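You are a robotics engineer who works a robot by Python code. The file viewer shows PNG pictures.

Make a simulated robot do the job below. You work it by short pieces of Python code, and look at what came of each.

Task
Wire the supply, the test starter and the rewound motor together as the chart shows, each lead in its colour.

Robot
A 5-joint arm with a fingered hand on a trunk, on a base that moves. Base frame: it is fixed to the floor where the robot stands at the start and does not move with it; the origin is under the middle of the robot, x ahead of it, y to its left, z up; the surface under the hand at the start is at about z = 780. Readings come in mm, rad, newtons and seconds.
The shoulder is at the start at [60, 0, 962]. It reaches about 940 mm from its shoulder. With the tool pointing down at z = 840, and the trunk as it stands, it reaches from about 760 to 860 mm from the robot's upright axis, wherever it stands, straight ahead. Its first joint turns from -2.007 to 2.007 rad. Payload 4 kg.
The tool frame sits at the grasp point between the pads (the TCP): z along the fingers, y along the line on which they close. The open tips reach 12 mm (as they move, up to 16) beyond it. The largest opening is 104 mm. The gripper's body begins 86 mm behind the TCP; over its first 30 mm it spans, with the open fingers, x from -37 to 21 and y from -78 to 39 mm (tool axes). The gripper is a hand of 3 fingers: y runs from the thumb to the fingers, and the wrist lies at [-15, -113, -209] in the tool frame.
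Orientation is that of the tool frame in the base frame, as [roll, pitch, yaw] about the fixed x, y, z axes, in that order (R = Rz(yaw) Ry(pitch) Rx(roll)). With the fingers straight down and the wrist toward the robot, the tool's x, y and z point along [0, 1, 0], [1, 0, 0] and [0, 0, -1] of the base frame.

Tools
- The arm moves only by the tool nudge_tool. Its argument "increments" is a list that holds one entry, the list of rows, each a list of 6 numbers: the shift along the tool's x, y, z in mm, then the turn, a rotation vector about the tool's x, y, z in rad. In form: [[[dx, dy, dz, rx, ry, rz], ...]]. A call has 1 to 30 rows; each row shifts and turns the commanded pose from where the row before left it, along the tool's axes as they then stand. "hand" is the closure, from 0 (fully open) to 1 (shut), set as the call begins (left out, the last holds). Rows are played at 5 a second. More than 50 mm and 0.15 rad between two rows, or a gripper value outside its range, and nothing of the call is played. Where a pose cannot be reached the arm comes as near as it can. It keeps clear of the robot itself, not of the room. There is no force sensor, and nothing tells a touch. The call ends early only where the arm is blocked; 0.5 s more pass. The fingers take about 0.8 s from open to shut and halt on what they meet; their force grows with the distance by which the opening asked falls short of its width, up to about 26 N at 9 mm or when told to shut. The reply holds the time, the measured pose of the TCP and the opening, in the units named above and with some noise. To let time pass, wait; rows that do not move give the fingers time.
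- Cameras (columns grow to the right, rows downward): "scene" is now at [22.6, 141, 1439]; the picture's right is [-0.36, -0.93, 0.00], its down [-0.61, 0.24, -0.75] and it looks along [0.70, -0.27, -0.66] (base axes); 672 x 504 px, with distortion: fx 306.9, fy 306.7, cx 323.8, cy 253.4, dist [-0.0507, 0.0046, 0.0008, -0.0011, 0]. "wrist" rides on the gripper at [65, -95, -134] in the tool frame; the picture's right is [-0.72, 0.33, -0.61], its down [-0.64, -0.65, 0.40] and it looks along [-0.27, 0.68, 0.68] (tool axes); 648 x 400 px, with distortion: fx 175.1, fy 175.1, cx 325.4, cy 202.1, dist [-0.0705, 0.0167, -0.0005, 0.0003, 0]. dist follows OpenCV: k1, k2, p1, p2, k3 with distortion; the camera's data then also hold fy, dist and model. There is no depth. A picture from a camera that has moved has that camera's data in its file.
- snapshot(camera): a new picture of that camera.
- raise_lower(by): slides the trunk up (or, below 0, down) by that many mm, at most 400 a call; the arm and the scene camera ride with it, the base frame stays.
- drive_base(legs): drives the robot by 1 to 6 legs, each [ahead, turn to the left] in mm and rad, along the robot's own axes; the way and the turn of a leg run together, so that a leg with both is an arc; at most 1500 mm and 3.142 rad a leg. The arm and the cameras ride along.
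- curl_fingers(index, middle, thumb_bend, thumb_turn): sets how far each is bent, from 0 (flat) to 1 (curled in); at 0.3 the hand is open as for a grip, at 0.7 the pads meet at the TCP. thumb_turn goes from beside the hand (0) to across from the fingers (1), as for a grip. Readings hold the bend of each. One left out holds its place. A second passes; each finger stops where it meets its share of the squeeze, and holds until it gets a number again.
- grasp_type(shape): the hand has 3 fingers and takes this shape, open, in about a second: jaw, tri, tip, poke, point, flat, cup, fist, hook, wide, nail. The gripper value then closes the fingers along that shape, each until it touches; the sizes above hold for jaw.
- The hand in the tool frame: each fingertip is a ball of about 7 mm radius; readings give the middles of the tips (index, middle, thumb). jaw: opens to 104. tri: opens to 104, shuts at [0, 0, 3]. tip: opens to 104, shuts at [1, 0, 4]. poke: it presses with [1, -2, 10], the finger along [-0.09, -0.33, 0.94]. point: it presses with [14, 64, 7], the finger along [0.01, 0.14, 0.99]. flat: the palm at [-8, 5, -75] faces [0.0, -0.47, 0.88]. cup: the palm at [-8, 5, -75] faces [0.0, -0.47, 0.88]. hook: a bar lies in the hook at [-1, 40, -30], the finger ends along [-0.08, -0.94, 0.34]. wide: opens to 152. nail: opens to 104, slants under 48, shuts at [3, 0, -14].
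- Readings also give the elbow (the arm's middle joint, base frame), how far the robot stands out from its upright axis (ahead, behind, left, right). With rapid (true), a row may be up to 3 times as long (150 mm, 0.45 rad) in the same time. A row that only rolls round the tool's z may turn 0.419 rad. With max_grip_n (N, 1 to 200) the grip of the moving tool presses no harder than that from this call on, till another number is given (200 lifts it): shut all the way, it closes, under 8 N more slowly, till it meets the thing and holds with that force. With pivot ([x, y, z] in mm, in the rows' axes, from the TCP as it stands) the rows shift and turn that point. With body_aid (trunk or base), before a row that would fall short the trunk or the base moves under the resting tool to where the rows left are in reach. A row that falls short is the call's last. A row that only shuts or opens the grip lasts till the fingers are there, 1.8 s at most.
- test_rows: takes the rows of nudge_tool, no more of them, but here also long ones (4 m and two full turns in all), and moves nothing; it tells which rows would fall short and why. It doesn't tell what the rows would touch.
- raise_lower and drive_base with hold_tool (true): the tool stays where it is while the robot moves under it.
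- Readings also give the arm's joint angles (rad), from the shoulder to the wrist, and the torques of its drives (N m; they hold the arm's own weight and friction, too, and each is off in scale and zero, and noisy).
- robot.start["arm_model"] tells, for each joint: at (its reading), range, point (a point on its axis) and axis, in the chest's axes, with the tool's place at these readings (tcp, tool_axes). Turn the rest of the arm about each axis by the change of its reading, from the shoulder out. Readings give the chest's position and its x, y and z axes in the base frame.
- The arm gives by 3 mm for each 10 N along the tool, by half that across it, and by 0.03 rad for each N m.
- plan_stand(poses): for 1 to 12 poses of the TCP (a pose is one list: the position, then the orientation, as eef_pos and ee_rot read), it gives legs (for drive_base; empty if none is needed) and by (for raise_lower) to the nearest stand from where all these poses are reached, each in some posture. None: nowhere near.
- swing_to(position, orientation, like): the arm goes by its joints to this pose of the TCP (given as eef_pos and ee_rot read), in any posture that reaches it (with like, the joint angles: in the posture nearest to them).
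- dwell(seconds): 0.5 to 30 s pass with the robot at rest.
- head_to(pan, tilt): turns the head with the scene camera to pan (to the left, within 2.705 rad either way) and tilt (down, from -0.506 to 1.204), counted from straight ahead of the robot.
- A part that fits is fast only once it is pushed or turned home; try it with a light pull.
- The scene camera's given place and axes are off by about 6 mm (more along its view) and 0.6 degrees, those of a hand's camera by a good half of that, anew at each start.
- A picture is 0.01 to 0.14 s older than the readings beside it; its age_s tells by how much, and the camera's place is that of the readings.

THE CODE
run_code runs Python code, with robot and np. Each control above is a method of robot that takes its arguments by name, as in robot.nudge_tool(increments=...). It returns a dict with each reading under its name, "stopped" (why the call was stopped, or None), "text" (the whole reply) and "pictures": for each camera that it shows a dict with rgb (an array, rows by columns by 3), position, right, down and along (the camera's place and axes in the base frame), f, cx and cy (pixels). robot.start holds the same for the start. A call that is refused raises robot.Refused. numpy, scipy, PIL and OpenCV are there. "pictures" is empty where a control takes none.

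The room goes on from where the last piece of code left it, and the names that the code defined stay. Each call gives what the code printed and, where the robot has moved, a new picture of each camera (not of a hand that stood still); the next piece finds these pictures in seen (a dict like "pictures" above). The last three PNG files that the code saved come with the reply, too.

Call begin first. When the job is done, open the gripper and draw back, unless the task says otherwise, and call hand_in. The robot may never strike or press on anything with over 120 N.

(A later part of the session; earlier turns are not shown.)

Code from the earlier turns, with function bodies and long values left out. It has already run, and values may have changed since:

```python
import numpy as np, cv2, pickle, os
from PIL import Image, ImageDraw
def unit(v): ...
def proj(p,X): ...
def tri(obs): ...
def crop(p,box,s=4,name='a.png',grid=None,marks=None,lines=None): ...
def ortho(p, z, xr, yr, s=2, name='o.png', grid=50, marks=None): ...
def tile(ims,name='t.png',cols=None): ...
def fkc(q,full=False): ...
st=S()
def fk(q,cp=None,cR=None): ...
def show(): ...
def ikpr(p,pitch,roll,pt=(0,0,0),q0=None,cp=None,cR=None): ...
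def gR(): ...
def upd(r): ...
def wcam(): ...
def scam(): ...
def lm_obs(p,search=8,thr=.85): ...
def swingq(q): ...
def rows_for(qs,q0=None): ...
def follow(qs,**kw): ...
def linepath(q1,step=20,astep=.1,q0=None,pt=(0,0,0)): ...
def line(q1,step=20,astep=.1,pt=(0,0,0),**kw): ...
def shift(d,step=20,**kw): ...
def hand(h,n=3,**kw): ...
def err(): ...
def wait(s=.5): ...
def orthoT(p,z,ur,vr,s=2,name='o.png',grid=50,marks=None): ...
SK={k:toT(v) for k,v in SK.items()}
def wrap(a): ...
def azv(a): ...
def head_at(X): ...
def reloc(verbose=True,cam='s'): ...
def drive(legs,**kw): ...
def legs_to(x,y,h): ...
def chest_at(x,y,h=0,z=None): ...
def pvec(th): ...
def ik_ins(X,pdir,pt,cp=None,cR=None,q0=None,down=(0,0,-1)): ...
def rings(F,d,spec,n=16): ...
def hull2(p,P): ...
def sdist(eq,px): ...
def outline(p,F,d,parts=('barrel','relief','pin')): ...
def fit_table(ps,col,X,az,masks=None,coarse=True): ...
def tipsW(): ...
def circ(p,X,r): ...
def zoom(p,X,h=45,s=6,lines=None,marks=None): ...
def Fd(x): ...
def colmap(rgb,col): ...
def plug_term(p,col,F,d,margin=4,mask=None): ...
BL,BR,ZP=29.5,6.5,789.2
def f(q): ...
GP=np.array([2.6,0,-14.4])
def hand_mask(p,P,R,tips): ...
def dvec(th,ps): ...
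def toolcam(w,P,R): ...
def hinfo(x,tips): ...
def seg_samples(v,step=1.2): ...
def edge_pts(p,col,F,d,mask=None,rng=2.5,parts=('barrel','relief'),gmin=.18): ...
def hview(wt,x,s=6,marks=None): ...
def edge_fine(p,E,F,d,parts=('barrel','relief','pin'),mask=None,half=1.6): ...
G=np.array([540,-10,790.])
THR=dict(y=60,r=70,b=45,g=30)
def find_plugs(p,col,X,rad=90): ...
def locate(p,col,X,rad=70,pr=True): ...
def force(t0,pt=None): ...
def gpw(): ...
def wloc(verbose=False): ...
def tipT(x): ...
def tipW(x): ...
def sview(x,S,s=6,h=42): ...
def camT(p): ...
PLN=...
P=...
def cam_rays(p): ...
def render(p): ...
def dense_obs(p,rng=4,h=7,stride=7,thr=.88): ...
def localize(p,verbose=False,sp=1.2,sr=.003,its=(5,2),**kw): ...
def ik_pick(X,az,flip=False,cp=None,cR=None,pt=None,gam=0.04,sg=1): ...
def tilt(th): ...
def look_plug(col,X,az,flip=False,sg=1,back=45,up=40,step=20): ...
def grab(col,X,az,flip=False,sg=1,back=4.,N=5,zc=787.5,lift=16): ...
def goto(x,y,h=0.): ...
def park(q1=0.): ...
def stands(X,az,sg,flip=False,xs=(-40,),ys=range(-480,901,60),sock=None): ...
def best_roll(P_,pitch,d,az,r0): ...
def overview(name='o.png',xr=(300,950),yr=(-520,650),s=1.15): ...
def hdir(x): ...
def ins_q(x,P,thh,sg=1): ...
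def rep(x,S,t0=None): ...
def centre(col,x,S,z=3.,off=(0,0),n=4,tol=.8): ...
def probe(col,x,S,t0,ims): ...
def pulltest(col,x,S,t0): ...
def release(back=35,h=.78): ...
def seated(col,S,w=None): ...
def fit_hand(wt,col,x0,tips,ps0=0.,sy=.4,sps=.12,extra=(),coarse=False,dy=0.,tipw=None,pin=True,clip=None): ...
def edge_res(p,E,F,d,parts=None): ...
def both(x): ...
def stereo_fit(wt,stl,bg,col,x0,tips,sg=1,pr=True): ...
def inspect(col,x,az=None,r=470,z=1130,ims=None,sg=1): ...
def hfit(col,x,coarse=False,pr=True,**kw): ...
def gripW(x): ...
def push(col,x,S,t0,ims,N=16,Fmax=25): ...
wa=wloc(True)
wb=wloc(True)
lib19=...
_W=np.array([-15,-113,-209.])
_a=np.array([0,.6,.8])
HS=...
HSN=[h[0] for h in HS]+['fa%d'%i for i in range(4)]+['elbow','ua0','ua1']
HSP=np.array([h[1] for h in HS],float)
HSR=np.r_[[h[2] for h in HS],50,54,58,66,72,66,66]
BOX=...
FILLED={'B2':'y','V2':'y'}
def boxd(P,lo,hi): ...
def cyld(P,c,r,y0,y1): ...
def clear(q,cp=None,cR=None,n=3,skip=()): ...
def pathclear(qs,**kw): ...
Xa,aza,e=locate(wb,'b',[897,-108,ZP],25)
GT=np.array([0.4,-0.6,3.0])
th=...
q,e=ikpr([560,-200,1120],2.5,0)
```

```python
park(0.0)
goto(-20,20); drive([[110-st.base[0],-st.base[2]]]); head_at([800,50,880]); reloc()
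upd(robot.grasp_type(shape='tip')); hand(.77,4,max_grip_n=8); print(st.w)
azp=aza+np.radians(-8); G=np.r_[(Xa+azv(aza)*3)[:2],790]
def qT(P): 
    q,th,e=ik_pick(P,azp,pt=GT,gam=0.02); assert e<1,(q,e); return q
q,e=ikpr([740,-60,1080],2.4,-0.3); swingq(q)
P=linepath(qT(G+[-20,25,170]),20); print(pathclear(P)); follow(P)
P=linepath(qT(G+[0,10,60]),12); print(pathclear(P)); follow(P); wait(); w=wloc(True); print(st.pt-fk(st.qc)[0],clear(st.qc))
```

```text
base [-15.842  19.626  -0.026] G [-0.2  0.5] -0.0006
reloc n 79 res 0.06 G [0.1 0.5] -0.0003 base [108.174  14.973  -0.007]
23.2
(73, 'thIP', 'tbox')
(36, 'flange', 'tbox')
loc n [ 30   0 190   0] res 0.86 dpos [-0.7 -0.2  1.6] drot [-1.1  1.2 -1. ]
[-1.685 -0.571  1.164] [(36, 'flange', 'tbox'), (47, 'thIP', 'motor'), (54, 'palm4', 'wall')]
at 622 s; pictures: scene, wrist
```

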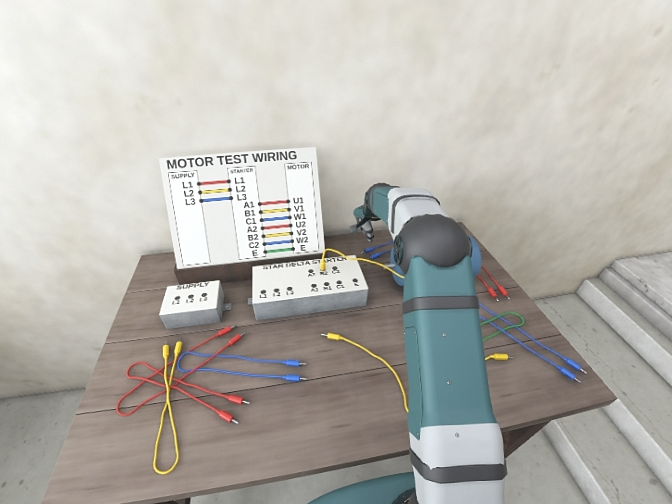

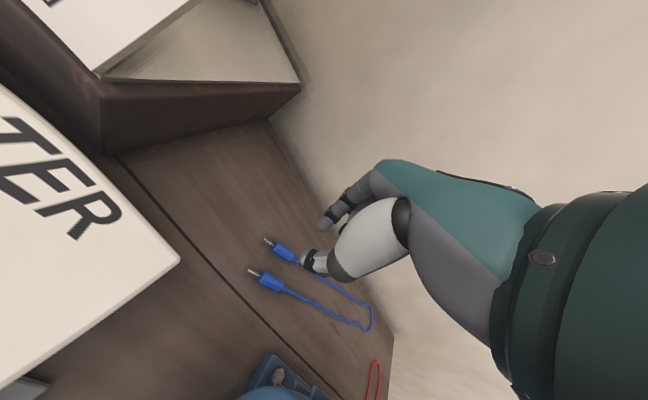

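```python
Xa,aza,e=locate(w,'b',Xa,22); G=np.r_[(Xa+azv(aza)*2)[:2],790]
t0=st.tau.copy()
for dz in (35,15,5,0):
    P=linepath(qT(G+[0,0,dz]),7); follow(P); wait(); F=force(t0,GT); print(dz,F.round(1),err()[:3].round(1),clear(st.qc,n=1))
    if np.linalg.norm(F)>8: raise RuntimeError('touch')
hand(1.0,6,max_grip_n=6); print(st.w); wa=wloc()
line(qT(G+[8,55,0.5]),5); wait(); print(st.w,force(t0,GT).round(1)); wb=wloc()
hand(.77,4); line(qT(G+[0,45,60]),10); wait(); w=wloc()
tile([crop(p,(230,170,370,290),4,None) for p in (wa,wb,w)])
```

```text
plug [ 897.1 -109.5] 108.7 rms 0.087 others []
35 [ 0.2 -0.1 -0.2] [-0.6  0.7 -0.2] [(20, 'w2', 'tbox')]
15 [ 0.8 -0.  -0.5] [-0.3  0.6  0.6] [(17, 'w2', 'tbox')]
5 [ 0.3 -0.1 -0.2] [-0.7 -1.2 -0.2] [(17, 'w2', 'tbox')]
0 [ 0.4 -0.2  0.5] [-0.2 -1.2 -0.9] [(14, 'flange', 'motor')]
7.4
6.7 [ 0.5 -0.6  0.4]
at 638 s; pictures: scene, wrist, t.png
```

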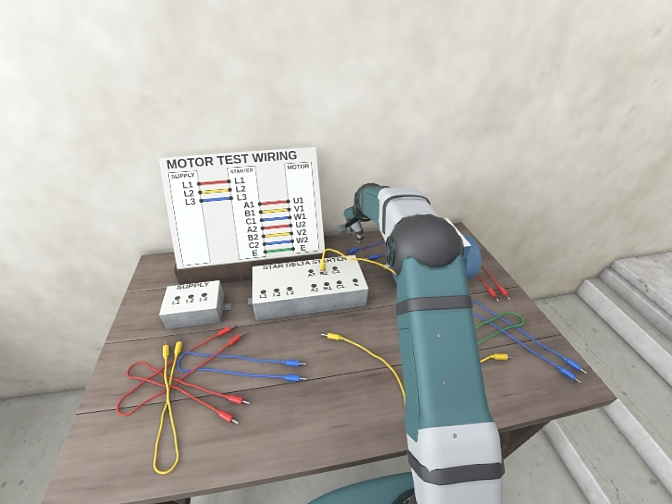

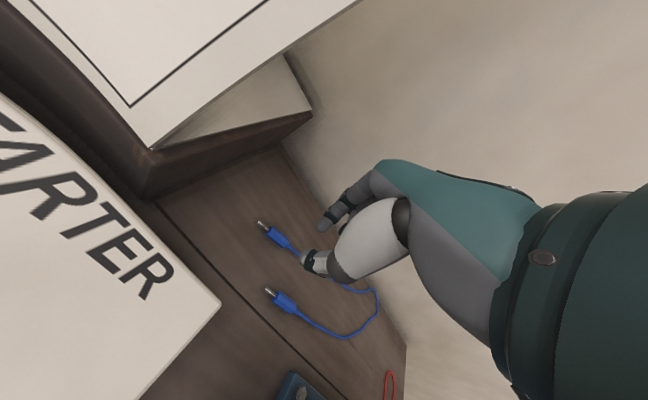

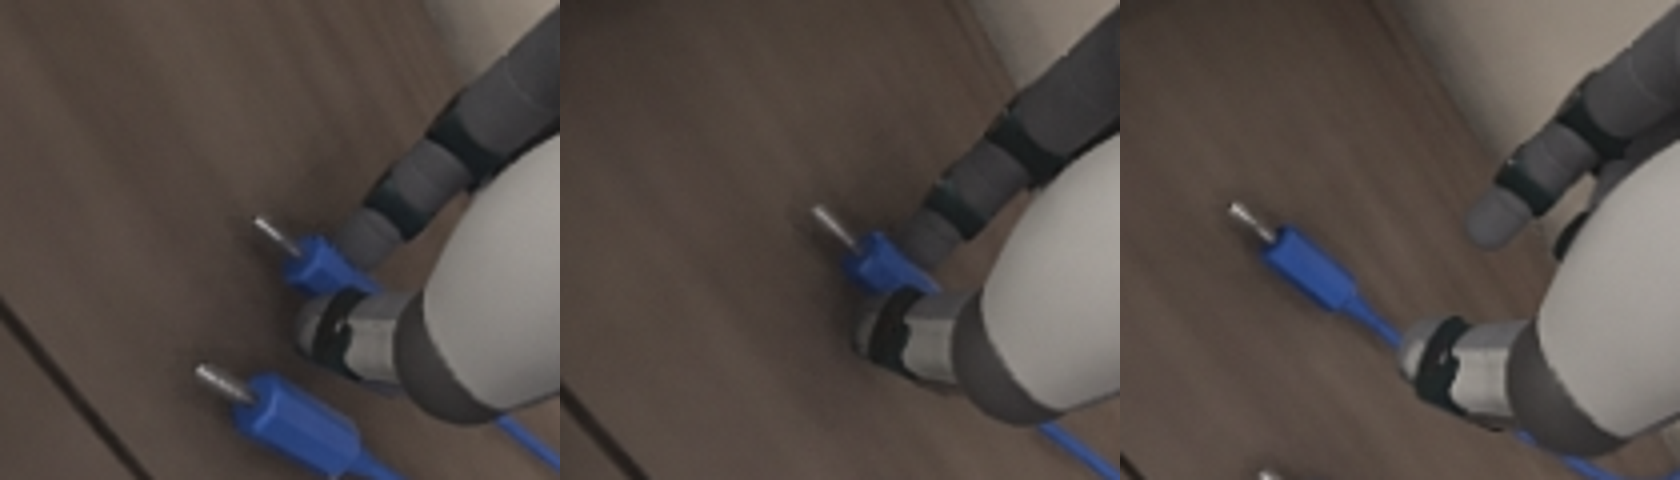

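```python
Xa,aza,e=locate(w,'b',[905,-55,ZP],25); Xb,azb,e=locate(w,'b',[855,-85,ZP],30)
print('rel',(Xb-Xa)@azv(aza),(Xb-Xa)@azv(aza-np.pi/2))
q,th,e=ik_pick(np.r_[(Xa-azv(aza)*3)[:2],788],aza); print(tilt(th),e,clear(q))
```

```text
plug [901.7 -56.6] 104.5 rms 0.094 others []
Traceback (most recent call last):
  File "code78", line 2, in <module>
    Xa,aza,e=locate(w,'b',[905,-55,ZP],25); Xb,azb,e=locate(w,'b',[855,-85,ZP],30)
                                                     ~~~~~~^^^^^^^^^^^^^^^^^^^^^^^
RuntimeError: no plug found
at 638 s; pictures: none, as the robot has not moved
```

```python
Xb,azb,e=locate(w,'b',[850,-115,ZP],45)
print('rel',(Xb-Xa)@azv(aza),(Xb-Xa)@azv(aza-np.pi/2))
q,th,e=ik_pick(np.r_[(Xa-azv(aza)*3)[:2],788],aza); print(tilt(th),e,clear(q))
```

```text
plug [ 858.  -115.4] 99.0 rms 0.093 others [([860.0, -137.0], -90)]
rel -46.00068882634438 -57.036758121650955
-17.50403013911885 0.0011780391599473293 [(11, 'cam', 'starter'), (23, 'thenar2', 'table'), (32, 'cam', 'plugB2')]
at 638 s; pictures: none, as the robot has not moved
```

```python
upd(robot.grasp_type(shape='nail')); hand(.76,5); st.ps=None
xh=grab('b',Xa,aza-np.radians(5),back=2)
if xh is not None:
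    hand(1.0,2,max_grip_n=10)
    P=linepath(ikpr(fk(st.qc)[0]+[-10,-10,220],2.4,st.qc[4])[0],15); print(pathclear(P)); follow(P); wait(); xh=hfit('b',xh,True)
```

```text
tilt -13 at [-0.8 -0.3 -0.2] F [-0.5 -0.5  2.1] 208
 at [-1.3  0.3 -0.4] F [-1.   1.3  4.2]
th -8.0 psi -0.1 face 17.6 off [-0.  -0.9 -0.2] tip [ 36.2  -2.9 -19.2] 0.12 57 w 8.4
(36, 'thenar', 'starter')
th -10.8 psi -0.1 face 17.3 off [-0.  -0.9 -0.1] tip [ 35.8  -3.2 -21.1] 0.08 60 w 8.0
at 655 s; pictures: scene, wrist
```

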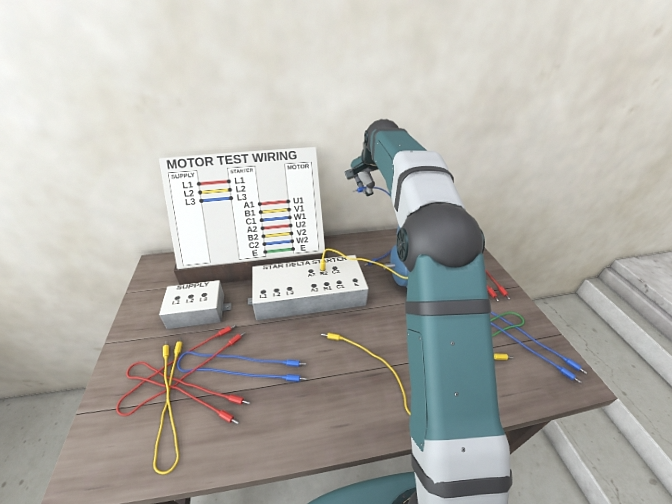

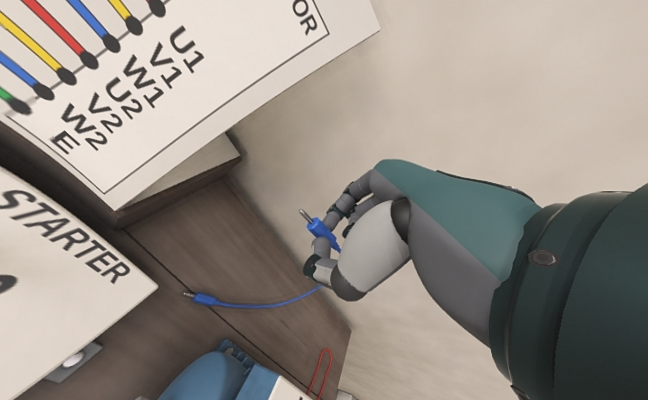

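```python
upd(robot.raise_lower(by=250)); wait(); wa=wloc(); print(st.p,st.w)
upd(robot.raise_lower(by=240)); wait(); print(st.p,st.w,err())
shift([-15,0,130],20); head_at([850,-60,1100]); wait(1); xh=hfit('b',xh,True); Image.fromarray(wa['rgb']).save('a.png')
```

```text
[ 893.979  -72.99  1258.6  ] 8.0
[ 894.809  -74.266 1497.6  ] 8.0 [ 0.346 -0.053  0.72  -2.849  5.127  2.58 ]
th -21.2 psi -0.1 face 17.4 off [ 0.1 -0.9  0.1] tip [ 33.8  -2.9 -27.1] 0.1 58 w 8.5
at 669 s; pictures: scene, wrist, a.png
```

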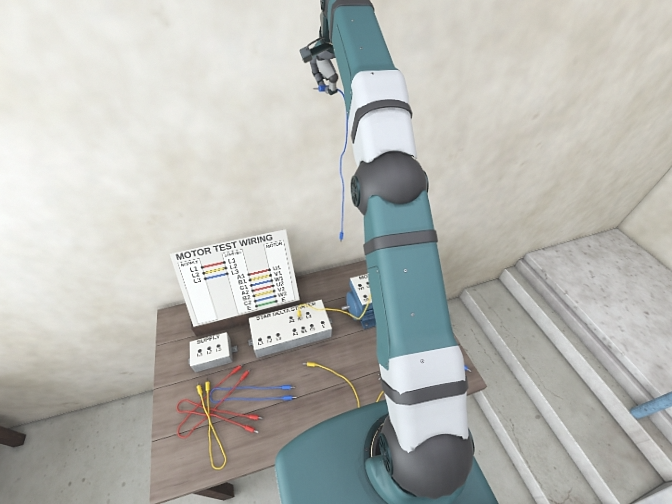

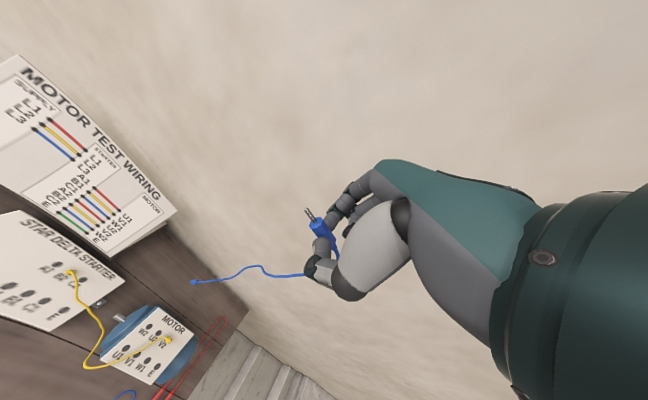

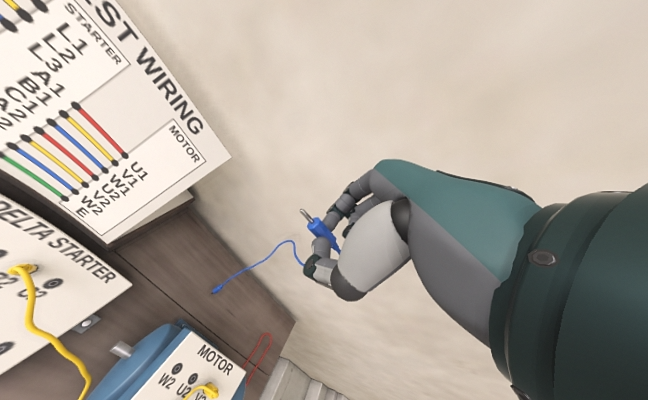

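```python
def finger_spheres():
    out=[]
    def cap(a,b,r,n):
        for t in np.linspace(0,1,5): out.append((np.array(a)*(1-t)+np.array(b)*t,r,n))
    for o in (0,8):
        cap((2.6,10+o,-13.5),(2,27+o,-17),7.5,'i3'); cap((2,27+o,-17),(2,45+o*.8,-31),8,'i2'); cap((2,45+o*.8,-31),(3,48,-62),9,'i1')
        cap((2.6,-13-o,-15),(2.5,-34-o,-21),8.5,'t2'); cap((2.5,-34-o,-21),(2,-38-o*.6,-46),9.5,'t1')
    cap((-9,-3,-55),(-9,8,-37),7.5,'m3'); cap((-9,8,-37),(-10,35,-40),8,'m2'); cap((-10,35,-40),(-12,48,-65),9,'m1')
    for h in HS:
        if h[0] not in ('thIP','iPIP','iDIP','mPIP','mDIP'): out.append((np.array(h[1],float),h[2],h[0]))
    return np.array([o[0] for o in out]),np.array([o[1] for o in out]),[o[2] for o in out]
FS,FRAD,FN=finger_spheres()
def nb_clear(sg,thh,alpha,nb,gh=18):
    t=np.radians(thh); d=np.array([sg*np.cos(t),0,np.sin(t)]); hT=np.array([-sg*np.sin(t),0,np.cos(t)]); b=np.arctan2(.6,.8*np.cos(t))
    h=azv(np.radians(alpha)-sg*b); y=azv(np.radians(alpha)+sg*(np.pi/2-b)); L=FS-np.array([2.6,-2,-13])
    P=np.outer(L@hT,h)+np.outer(L[:,1],y)+np.outer(gh-L@d,[0,0,1])
    z=np.clip(P[:,2],0,39.5); best=1e9*np.ones(len(P))
    for zz in np.arange(2,40,2.5):
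        r=6.5 if zz<29.5 else 3.2; best=np.minimum(best,np.hypot(np.maximum(np.hypot(P[:,0]-nb[0],P[:,1]-nb[1])-r,0),P[:,2]-zz))
    i=(best-FRAD).argmin(); return '%3d %-7s'%((best-FRAD)[i],FN[i])
for sg in (1,-1):
  for thh in (15,30):
    print('sg',sg,'tilt',thh,' columns: L34 L66 R34 R66 front57 frontL frontR')
    for al in (-40,-20,0,15,30): print('  a',al,[nb_clear(sg,thh,al,nb) for nb in ((0,34),(0,66),(0,-34),(0,-66),(-55,0),(-55,34),(-55,-34))])
```

```text
sg 1 tilt 15  columns: L34 L66 R34 R66 front57 frontL frontR
  a -40 [' -5 m3     ', ' -7 palm3  ', ' 20 t2     ', ' 51 t2     ', ' -2 t1     ', '-11 thenar2', ' 20 t1     ']
  a -20 [' -3 m2     ', '-16 palm3  ', ' 15 t2     ', ' 45 t2     ', '-11 thenar2', '-17 thenar ', '  9 t1     ']
  a 0 [' -7 m2     ', '-17 palm4  ', '  9 t2     ', ' 33 t1     ', '-15 thenar2', '-15 palm2  ', '  3 thenar2']
  a 15 [' -7 i2     ', ' -7 i1     ', '  3 t2     ', ' 23 t1     ', ' -8 thenar ', '-10 palm2  ', ' -8 thenar2']
  a 30 [' -7 i2     ', '  0 i1     ', ' -4 t2     ', ' 14 t1     ', ' -8 palm2  ', '-18 palm3  ', '-14 thenar ']
sg 1 tilt 30  columns: L34 L66 R34 R66 front57 frontL frontR
  a -40 ['  1 m3     ', '  3 palm2  ', ' 20 t2     ', ' 51 t2     ', ' -1 t1     ', ' -6 thenar2', ' 21 t1     ']
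  a -20 ['  0 palm3  ', ' -4 palm3  ', ' 16 t2     ', ' 45 t2     ', ' -8 thenar2', '-11 thenar ', ' 10 t1     ']
  a 0 [' -4 m2     ', '-10 palm4  ', '  9 t2     ', ' 35 t1     ', '-11 thenar2', '  1 palm2  ', '  5 t1     ']
  a 15 [' -5 m2     ', ' -8 palm4  ', '  3 t2     ', ' 24 t1     ', ' -8 thenar ', '  2 palm2  ', ' -3 thenar2']
  a 30 [' -7 i2     ', ' -3 i1     ', ' -3 t2     ', ' 15 t1     ', '  1 palm2  ', ' -2 palm3  ', '-10 thenar ']
sg -1 tilt 15  columns: L34 L66 R34 R66 front57 frontL frontR
  a -40 [' -8 t1     ', ' 10 t1     ', ' -6 i2     ', '  8 i1     ', ' -9 palm2  ', '-19 thenar ', '-18 palm3  ']
  a -20 ['  0 t2     ', ' 20 t1     ', ' -7 i2     ', ' -5 i1     ', ' -6 thenar ', '-11 thenar2', '-15 palm3  ']
  a 0 ['  9 t2     ', ' 33 t1     ', ' -6 m2     ', '-19 palm4  ', '-16 thenar2', '  3 thenar2', '-18 palm2  ']
  a 15 [' 14 t2     ', ' 43 t2     ', ' -7 m2     ', '-14 palm4  ', '-15 thenar2', '  8 t1     ', '-13 thenar ']
  a 30 [' 18 t2     ', ' 48 t2     ', ' -7 m3     ', '-21 palm3  ', ' -5 t1     ', ' 14 t1     ', '-17 thenar ']
sg -1 tilt 30  columns: L34 L66 R34 R66 front57 frontL frontR
  a -40 [' -8 t1     ', ' 11 t1     ', ' -7 i2     ', '  3 i1     ', '-10 palm2  ', '-13 thenar ', '-18 palm3  ']
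  a -20 ['  1 t2     ', ' 21 t1     ', ' -7 i2     ', ' -4 i1     ', ' -5 thenar ', ' -5 thenar2', ' -8 palm2  ']
  a 0 ['  9 t2     ', ' 35 t1     ', ' -7 m2     ', '-18 palm4  ', '-12 thenar2', '  5 t1     ', '-14 palm2  ']
  a 15 [' 14 t2     ', ' 44 t2     ', ' -7 m2     ', '-15 palm3  ', '-11 thenar2', '  8 t1     ', '-10 thenar ']
  a 30 [' 18 t2     ', ' 49 t2     ', ' -7 m2     ', '-14 palm3  ', ' -4 t1     ', ' 15 t1     ', '-12 thenar ']
at 669 s; pictures: none, as the robot has not moved
```

```python
drive([[-150,0]]); show()
q,e=ikpr([590,-90,1625],2.5,0,pt=GP); line(q,15); wait(2); head_at([600,-50,1000]); wait(1); w=wloc(); s=scam()
upd(robot.raise_lower(by=-170)); wait(1); show(); w=wloc(); s=scam()
def blobs(p,col,thr=None):
    M=(colmap(p['rgb'],col)>(thr or THR[col])).astype(np.uint8); n,l,stt,c=cv2.connectedComponentsWithStats(M); return [(c[i].round(),stt[i,4]) for i in range(1,n) if stt[i,4]>8]
```

```text
t 670.7 p [ 731.864  -73.409 1628.4  ] rpy [3.083 0.233 1.706] q [ 0.127  0.796  0.407  1.201 -0.351] w 8.5 base [-40.912  18.438  -0.004] cz 1455.8 stopped None
t 683.5 p [ 586.802  -94.315 1441.3  ] rpy [-3.133  0.001  1.354] q [ 0.216  0.225  1.328  0.951 -0.003] w 8.1 base [-40.814  18.455  -0.004] cz 1287.0 stopped None
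at 684 s; pictures: scene, wrist
```

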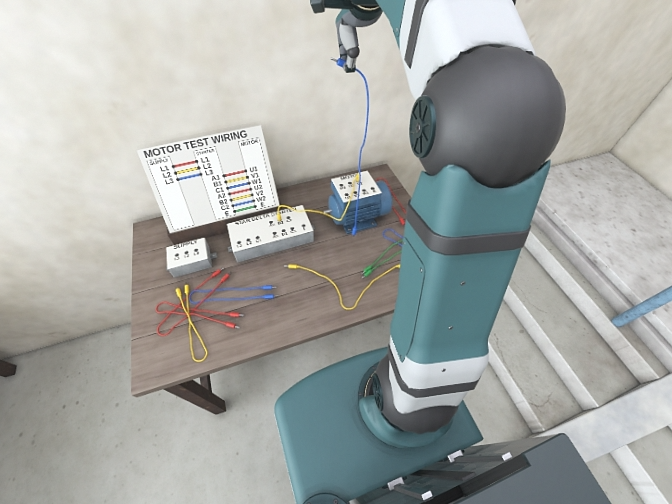

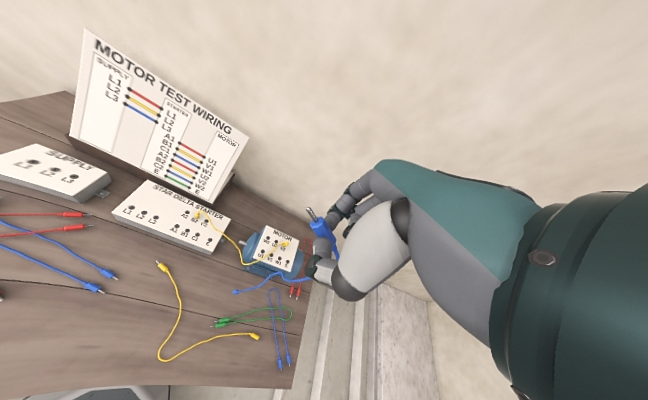

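```python
Xl,e=tri([(s,(354.5,232)),(w,(234,292))]); print(Xl,e,'GP',gpw(),gpw()-Xl)
```

```text
[ 564.339 -149.427  919.294] [array([-0.5,  0.1]), array([0.5, 0.3])] GP [ 585.542  -92.281 1455.081] [ 21.203  57.146 535.788]
at 684 s; pictures: none, as the robot has not moved
```

```python
def gp_to(P,pitch=2.5,roll=0.,step=15,astep=.1):
    q,e=ikpr(np.array(P,float),pitch,roll,pt=GP); assert e<1,(q,e); return line(q,step,astep,pt=GP)
gp_to([620,-85,1455]); wait(1); gp_to([620,-85,1352],step=12); wait()
gp_to([585,-15,1305],step=10); gp_to([560,25,1260],step=10); wait(); wa=wloc()
upd(robot.raise_lower(by=-110)); gp_to([500,30,1090],step=12); wait(); wb=wloc()
tile([Image.fromarray(p['rgb']) for p in (wa,)],'a.png')
```

```text
at 702 s; pictures: scene, wrist, a.png
```

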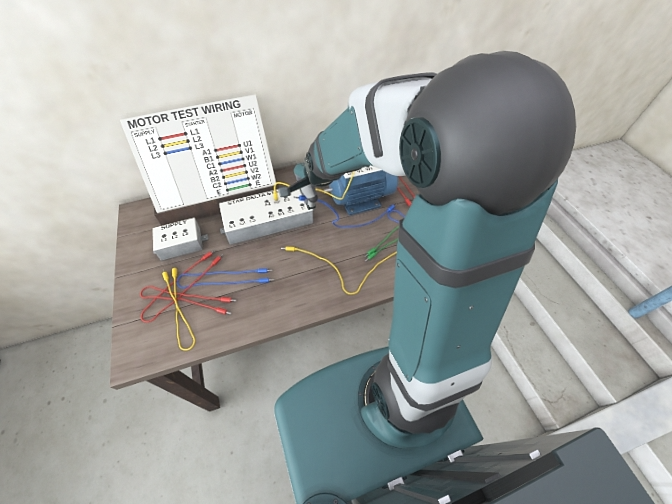

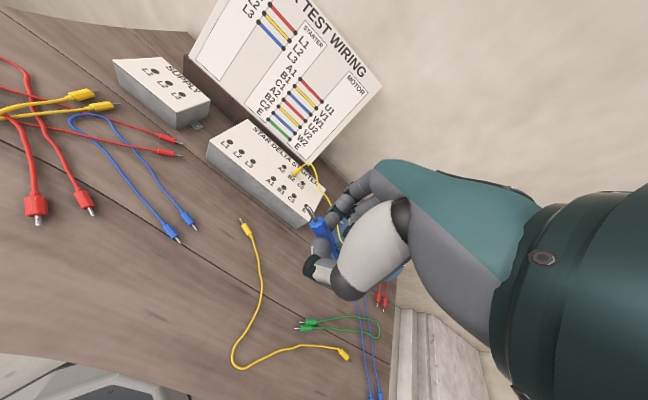

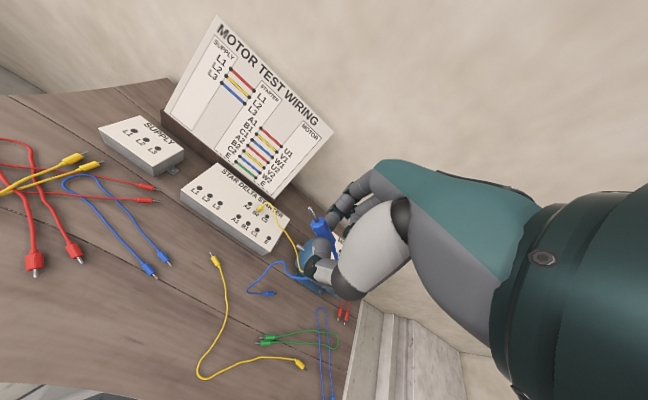

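```python
s,n=localize(scam()); ortho(s,786,(330,760),(-480,300),1.4,'o.png'); Xb,azb,e=locate(s,'b',[620,-220,ZP],70)
```

```text
Traceback (most recent call last):
  File "code86", line 2, in <module>
    s,n=localize(scam()); ortho(s,786,(330,760),(-480,300),1.4,'o.png'); Xb,azb,e=locate(s,'b',[620,-220,ZP],70)
                                                                                  ~~~~~~^^^^^^^^^^^^^^^^^^^^^^^^
RuntimeError: no plug found
at 702 s; pictures: o.png
```

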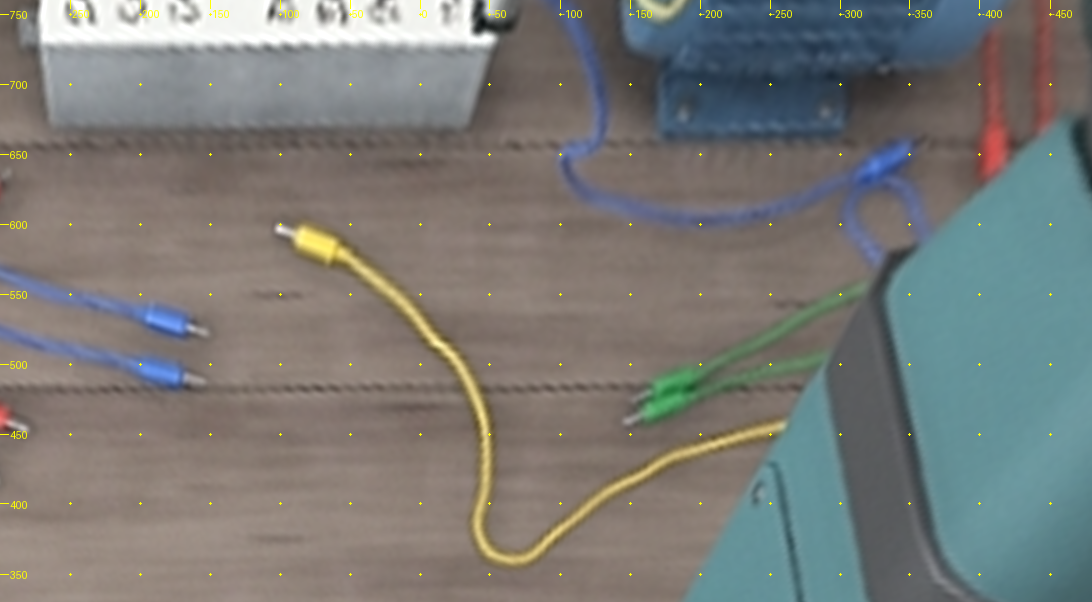

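```python
gp_to([480,120,1150],step=10); gp_to([465,215,1150],step=8); wait(); s,n=localize(scam()); ortho(s,786,(330,760),(-480,300),1.2,'o.png'); print(find_plugs(s,'b',np.array([600,-150,ZP]),120))
```

```text
[(array([ 505.333, -136.   ,  789.2  ]), np.float64(4.886921905584122), np.float64(1.157918095588684)), (array([ 502.667, -114.   ,  789.2  ]), np.float64(1.5707963267948966), np.float64(0.7915418148040771))]
at 709 s; pictures: scene, wrist, o.png
```

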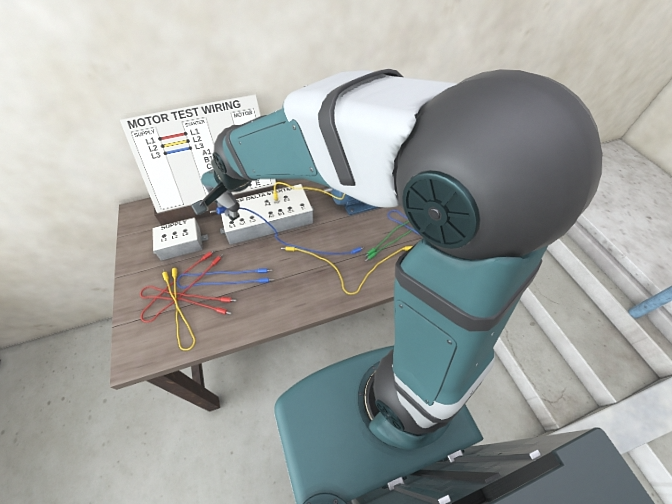

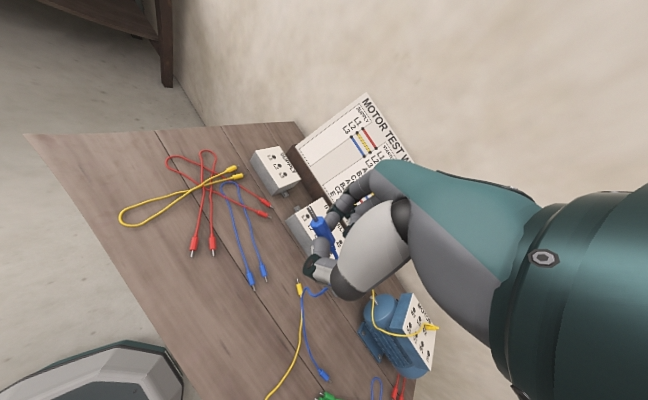

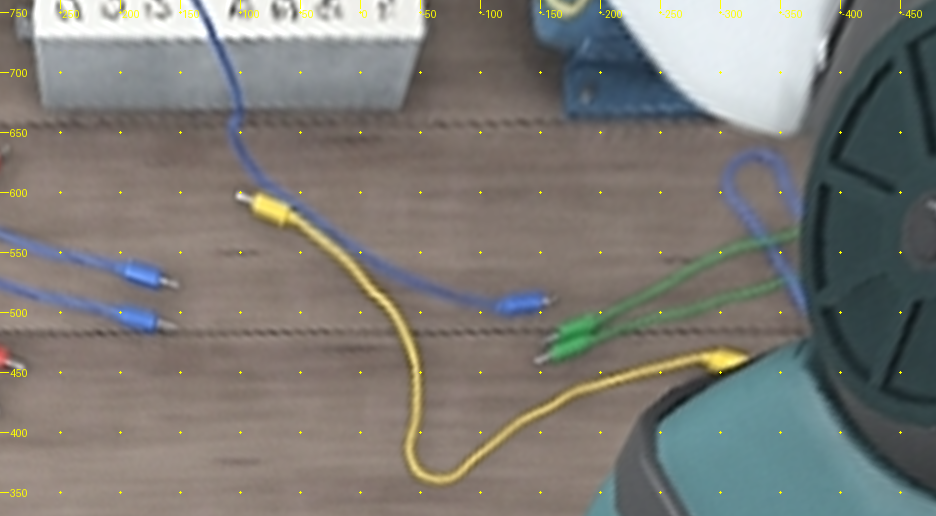

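```python
def where(col,X,rad=130):
    s,n=localize(scam()); st.sc=s; print([(o[0][:2].round().tolist(),int(np.degrees(wrap(o[1])))) for o in find_plugs(s,col,np.r_[X[:2],ZP],rad) if o[2]>.85]); return s
gp_to([470,290,1100],step=8); where('b',[520,-100])
upd(robot.raise_lower(by=-110)); gp_to([450,330,960],step=8); head_at([550,50,790]); where('b',[520,-100])
upd(robot.raise_lower(by=-100)); wait(); s=where('b',[520,-100]); show(); ortho(s,786,(300,760),(-380,450),1.2,'o.png')
```

```text
[]
[]
[]
t 720.4 p [448.819 328.927 847.9  ] rpy [-3.136 -0.005  2.162] q [-0.602  0.304  2.039  0.159  0.009] w 8.2 base [-40.814  18.455  -0.004] cz 964.7 stopped None
at 720 s; pictures: scene, wrist, o.png
```

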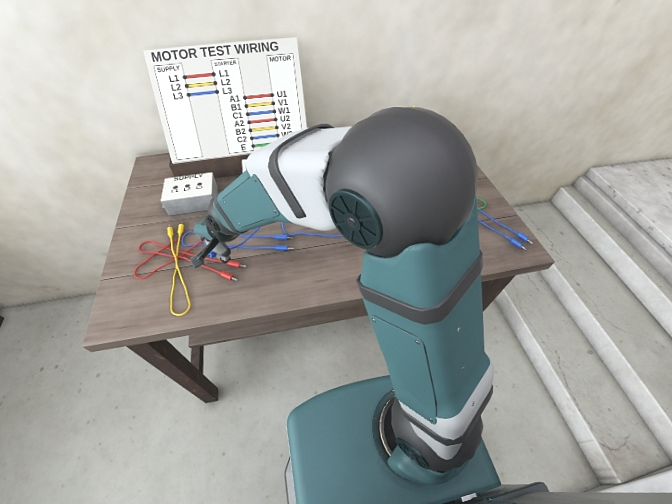

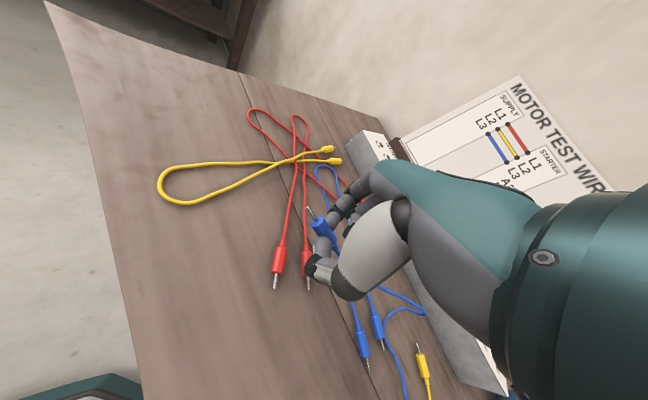

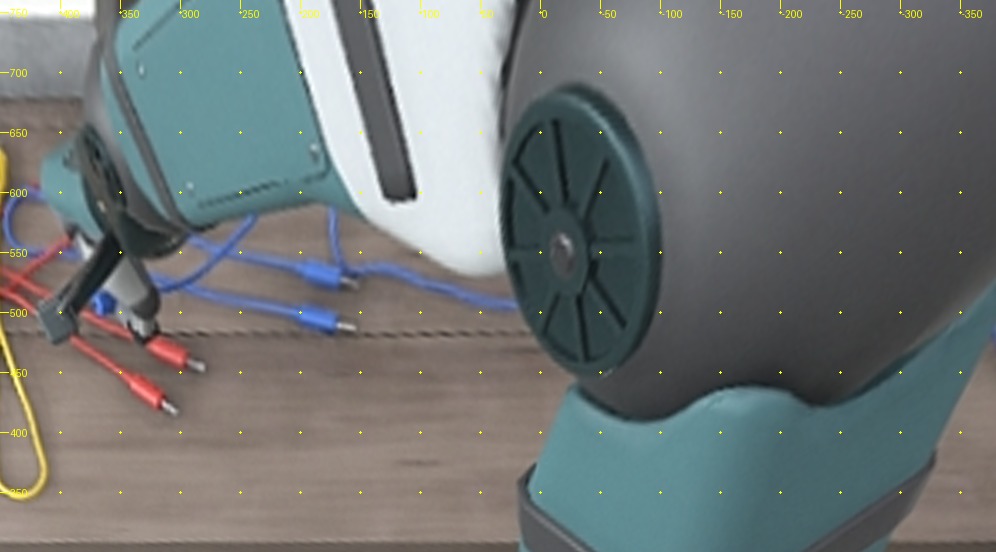

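```python
def put_down(P,az,sg=1,flip=False):
    P=np.array([P[0],P[1],790.]); q,th,e=ik_pick(P+[0,0,35],az,flip,sg=sg); assert e<1,(q,e); line(q,12); wait(); t0=st.tau.copy()
    q,th,e=ik_pick(P+[0,0,1.5],az,flip,sg=sg); assert e<1,(q,e); line(q,5); wait(); print('down',force(t0).round(1))
    hand(.76,5); shift([0,0,50],8); st.ps=None
gp_to([385,300,850],step=10); put_down([400,185],np.radians(100))
shift([40,0,120],25); park(1.0); head_at([600,0,790]); s=overview(xr=(300,760),yr=(-520,600),s=1.3)
```

```text
down [ 3.   1.7 -3.4]
at 738 s; pictures: scene, wrist, o.png
```

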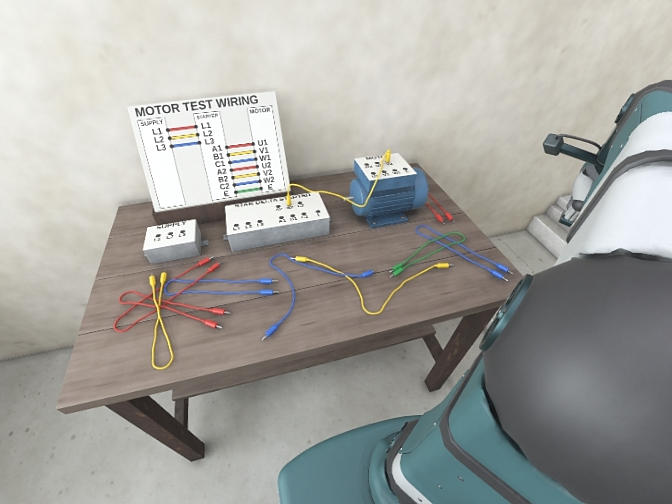

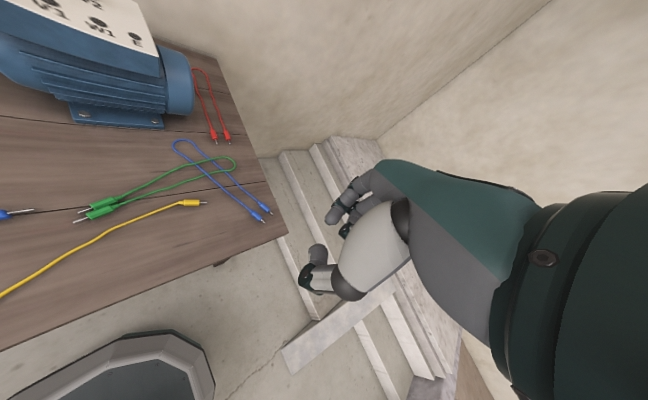

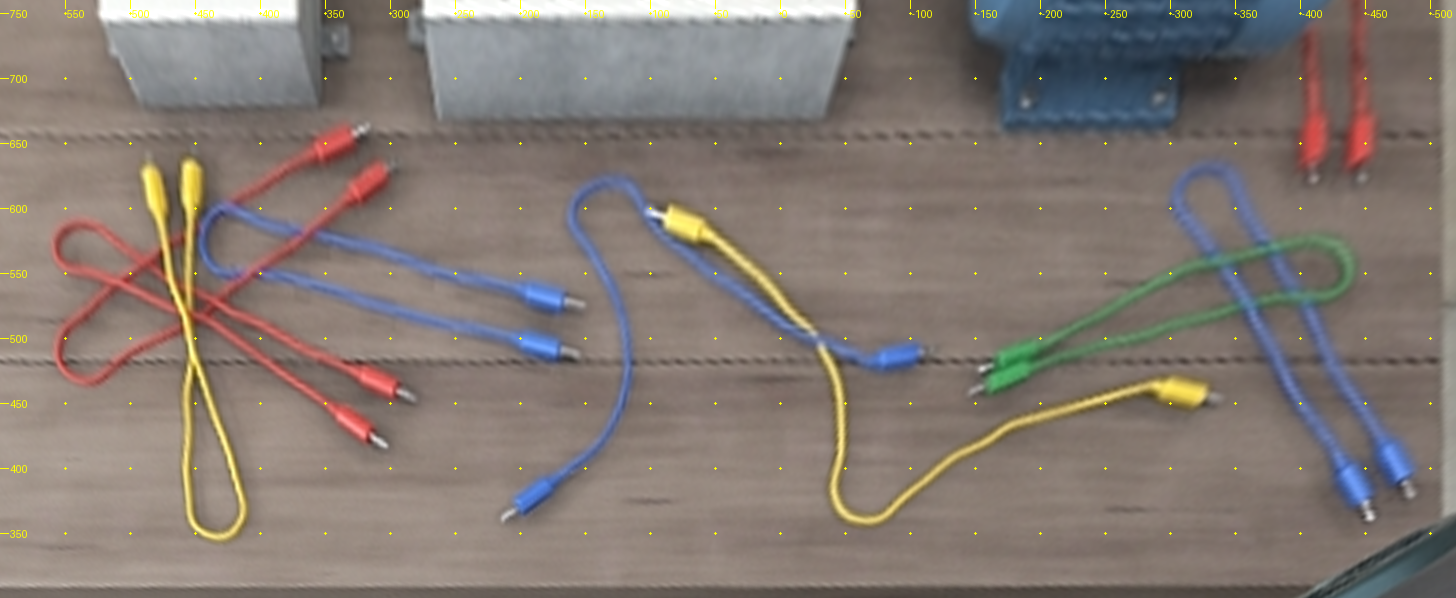

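```python
from skimage.morphology import skeletonize if False else None
```

```text
Traceback (most recent call last):
  File "code90", line 2
    from skimage.morphology import skeletonize if False else None
                                               ^^
SyntaxError: invalid syntax
at 738 s; pictures: none, as the robot has not moved
```

```python
lib20 = r'''
def carve(ps,col,lo,hi,step=3,thr=None):
    g=np.stack(np.meshgrid(*[np.arange(a,b,step) for a,b in zip(lo,hi)],indexing='ij'),-1).reshape(-1,3).astype(float)
    for p in ps:
        V=colmap(p['rgb'],col); M=(V-cv2.medianBlur(np.clip(V,0,255).astype(np.uint8),15))>(thr or THR[col]*.45); uv=np.round(proj(p,g)).astype(int)
        ok=(uv[:,0]>=0)&(uv[:,0]<M.shape[1])&(uv[:,1]>=0)&(uv[:,1]<M.shape[0]); g=g[ok]; uv=uv[ok]; g=g[M[uv[:,1],uv[:,0]]]
    return g
def plot3(gs,name='p.png',lo=(560,-330,780),hi=(900,150,1060),s=1.5):
    W_=int((hi[1]-lo[1])*s); H1=int((hi[0]-lo[0])*s); H2=int((hi[2]-lo[2])*s); im=Image.new('RGB',(W_*2+10,max(H1,H2)),'white'); d=ImageDraw.Draw(im)
    t=lambda P:((hi[1]-P[1])*s,(hi[0]-P[0])*s); f=lambda P:(W_+10+(hi[1]-P[1])*s,(hi[2]-P[2])*s)
    for k in ('starter','supply','tbox'):
        a,b=BOX[k]; d.rectangle([*t(b),*t(a)],outline='gray'); d.rectangle([*f(b),*f((a[0],a[1],max(a[2],783)))],outline='gray')
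    for k,P in SK.items(): a,b=t(P); d.ellipse([a-4,b-4,a+4,b+4],outline='black')
    for y in range(-500,650,50):
        d.text((t((0,y,0))[0],0),str(y),fill='black') if lo[1]<y<hi[1] else None; d.text((f((0,y,0))[0],0),str(y),fill='black') if lo[1]<y<hi[1] else None
    for x in range(300,1100,50): d.text((0,t((x,0,0))[1]-5),str(x),fill='black'); d.text((W_+10,f((0,0,x))[1]-5),str(x),fill='black')
    for g,c in gs:
        for P in g:
            for a,b in (t(P),f(P)): d.rectangle([a-1,b-1,a+1,b+1],fill=c)
    im.save(name)
'''
open('lib20.py','w').write(lib20); exec(lib20)
s1_=st.sc
q,e=ikpr([680,-260,1130],2.55,0.); swingq(q); wait(); wa=wloc()
q,e=ikpr([560,-330,1080],2.3,0.); line(q,30); wait(); wb=wloc()
g=carve([s1_,wa,wb],'y',(560,-280,790),(860,100,1030)); print(len(g)); plot3([(g,'orange')])
```

```text
Traceback (most recent call last):
  File "code91", line 26, in <module>
    q,e=ikpr([560,-330,1080],2.3,0.); line(q,30); wait(); wb=wloc()
                                      ~~~~^^^^^^
RuntimeError: path unreachable t=0.20 e=23.6 [0.45  0.982 0.055 1.463 0.   ]
at 742 s; pictures: scene, wrist
```

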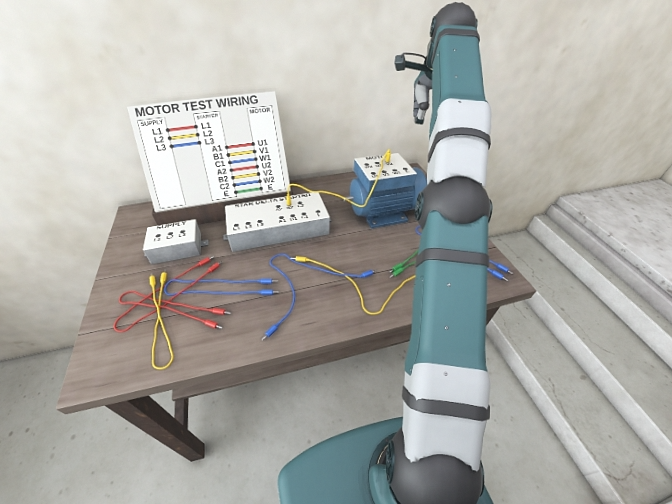

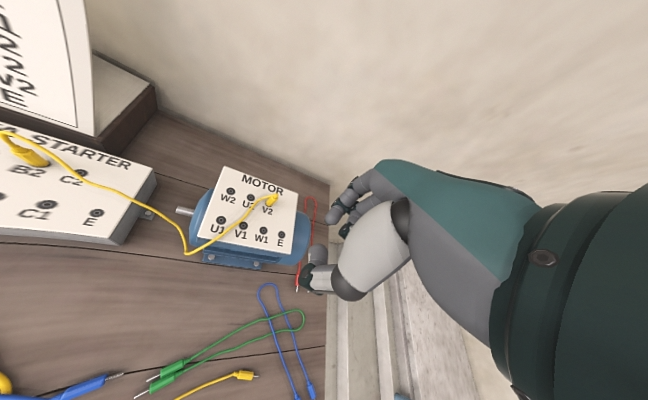

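```python
def Q(P,pitch,roll,pt=(0,0,0)):
    q,e=ikpr(np.array(P,float),pitch,roll,pt=pt); assert e<1,(q,e); return q
swingq(Q([560,-280,1060],2.3,0.)); wait(); wb=wloc()
g=carve([s1_,wa,wb],'y',(560,-280,790),(860,100,1030)); print(len(g)); plot3([(g,'orange')])
```

```text
1708
at 744 s; pictures: scene, wrist, p.png
```

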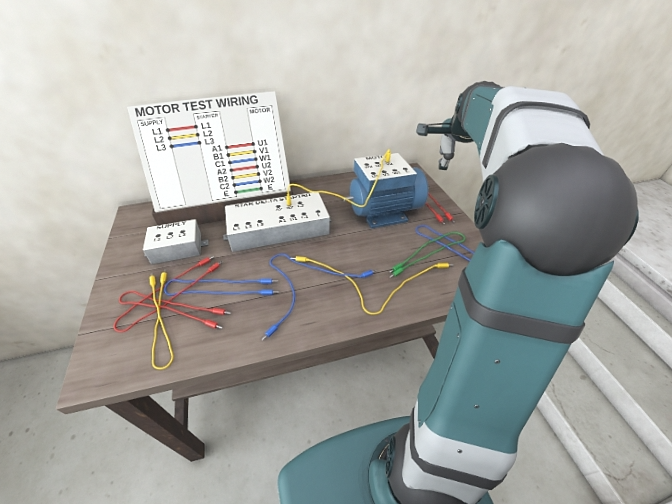

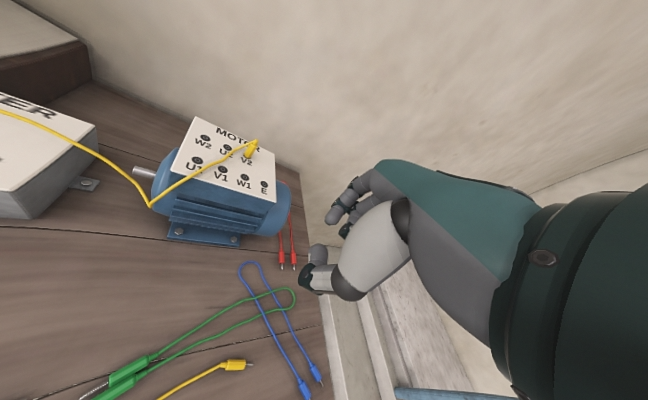

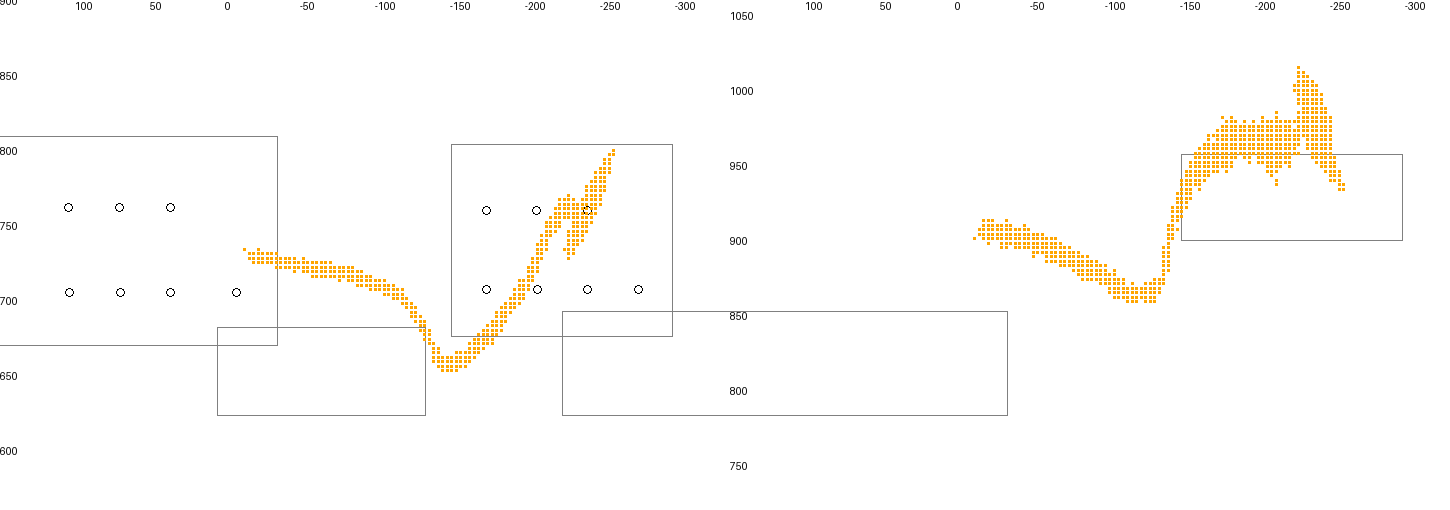

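```python
upd(robot.grasp_type(shape='point')); print(st.tips,st.r['bend'])
PT_=np.array([14,64,0.])
def qp(P,pitch=1.95): return Q(P,pitch,-2.95,pt=PT_)
R=fk(qp([760,-72,872]))[1]; print('finger',R@unit([.01,.14,.99]),'x',R[:,0])
swingq(Q([560,-150,1060],2.3,-1.5)); swingq(qp([620,-65,980]))
line(qp([680,-66,868]),12,pt=PT_); wait(); w=wloc(True); print(st.pt+st.Rt@st.tips[0],clear(st.qc))
```

```text
[[ 13.4  66.5  -1.8]
 [ -9.7  -6.5 -54.8]
 [ 18.8  32.7 -25.5]] [0.26, 0.98, 0.98, 0.61]
finger [ 0.975 -0.188  0.116] x [-0.156 -0.972 -0.177]
loc n [201   0   1   0] res 0.06 dpos [ 1.8 -0.7  1.1] drot [ 0.6  0.1 -0.3]
[681.314 -66.239 870.892] [(24, 'iPIP', 'starter'), (66, 'iDIP', 'motor'), (73, 'palm4', 'table')]
at 753 s; pictures: scene, wrist
```

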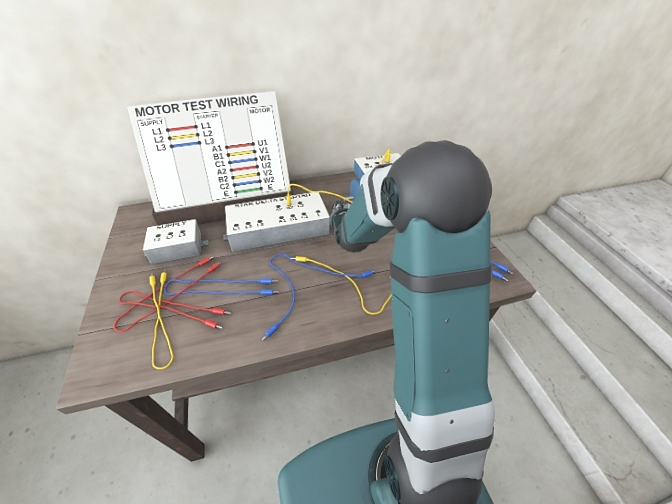

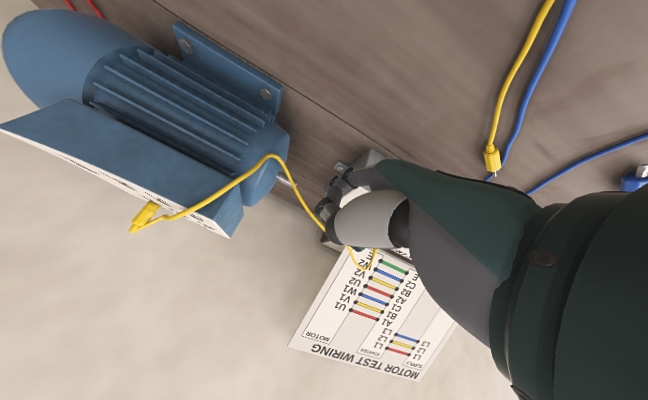

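```python
t0=st.tau.copy()
line(qp([700,-68,876]),10,pt=PT_); line(qp([752,-70,879]),8,pt=PT_); line(qp([760,-85,980],1.85),10,pt=PT_); wait(); wa=wloc()
line(qp([790,-110,1085],1.85),10,pt=PT_); wait(); wb=wloc(); Image.fromarray(wa['rgb']).save('a.png')
```

```text
at 763 s; pictures: scene, wrist, a.png
```

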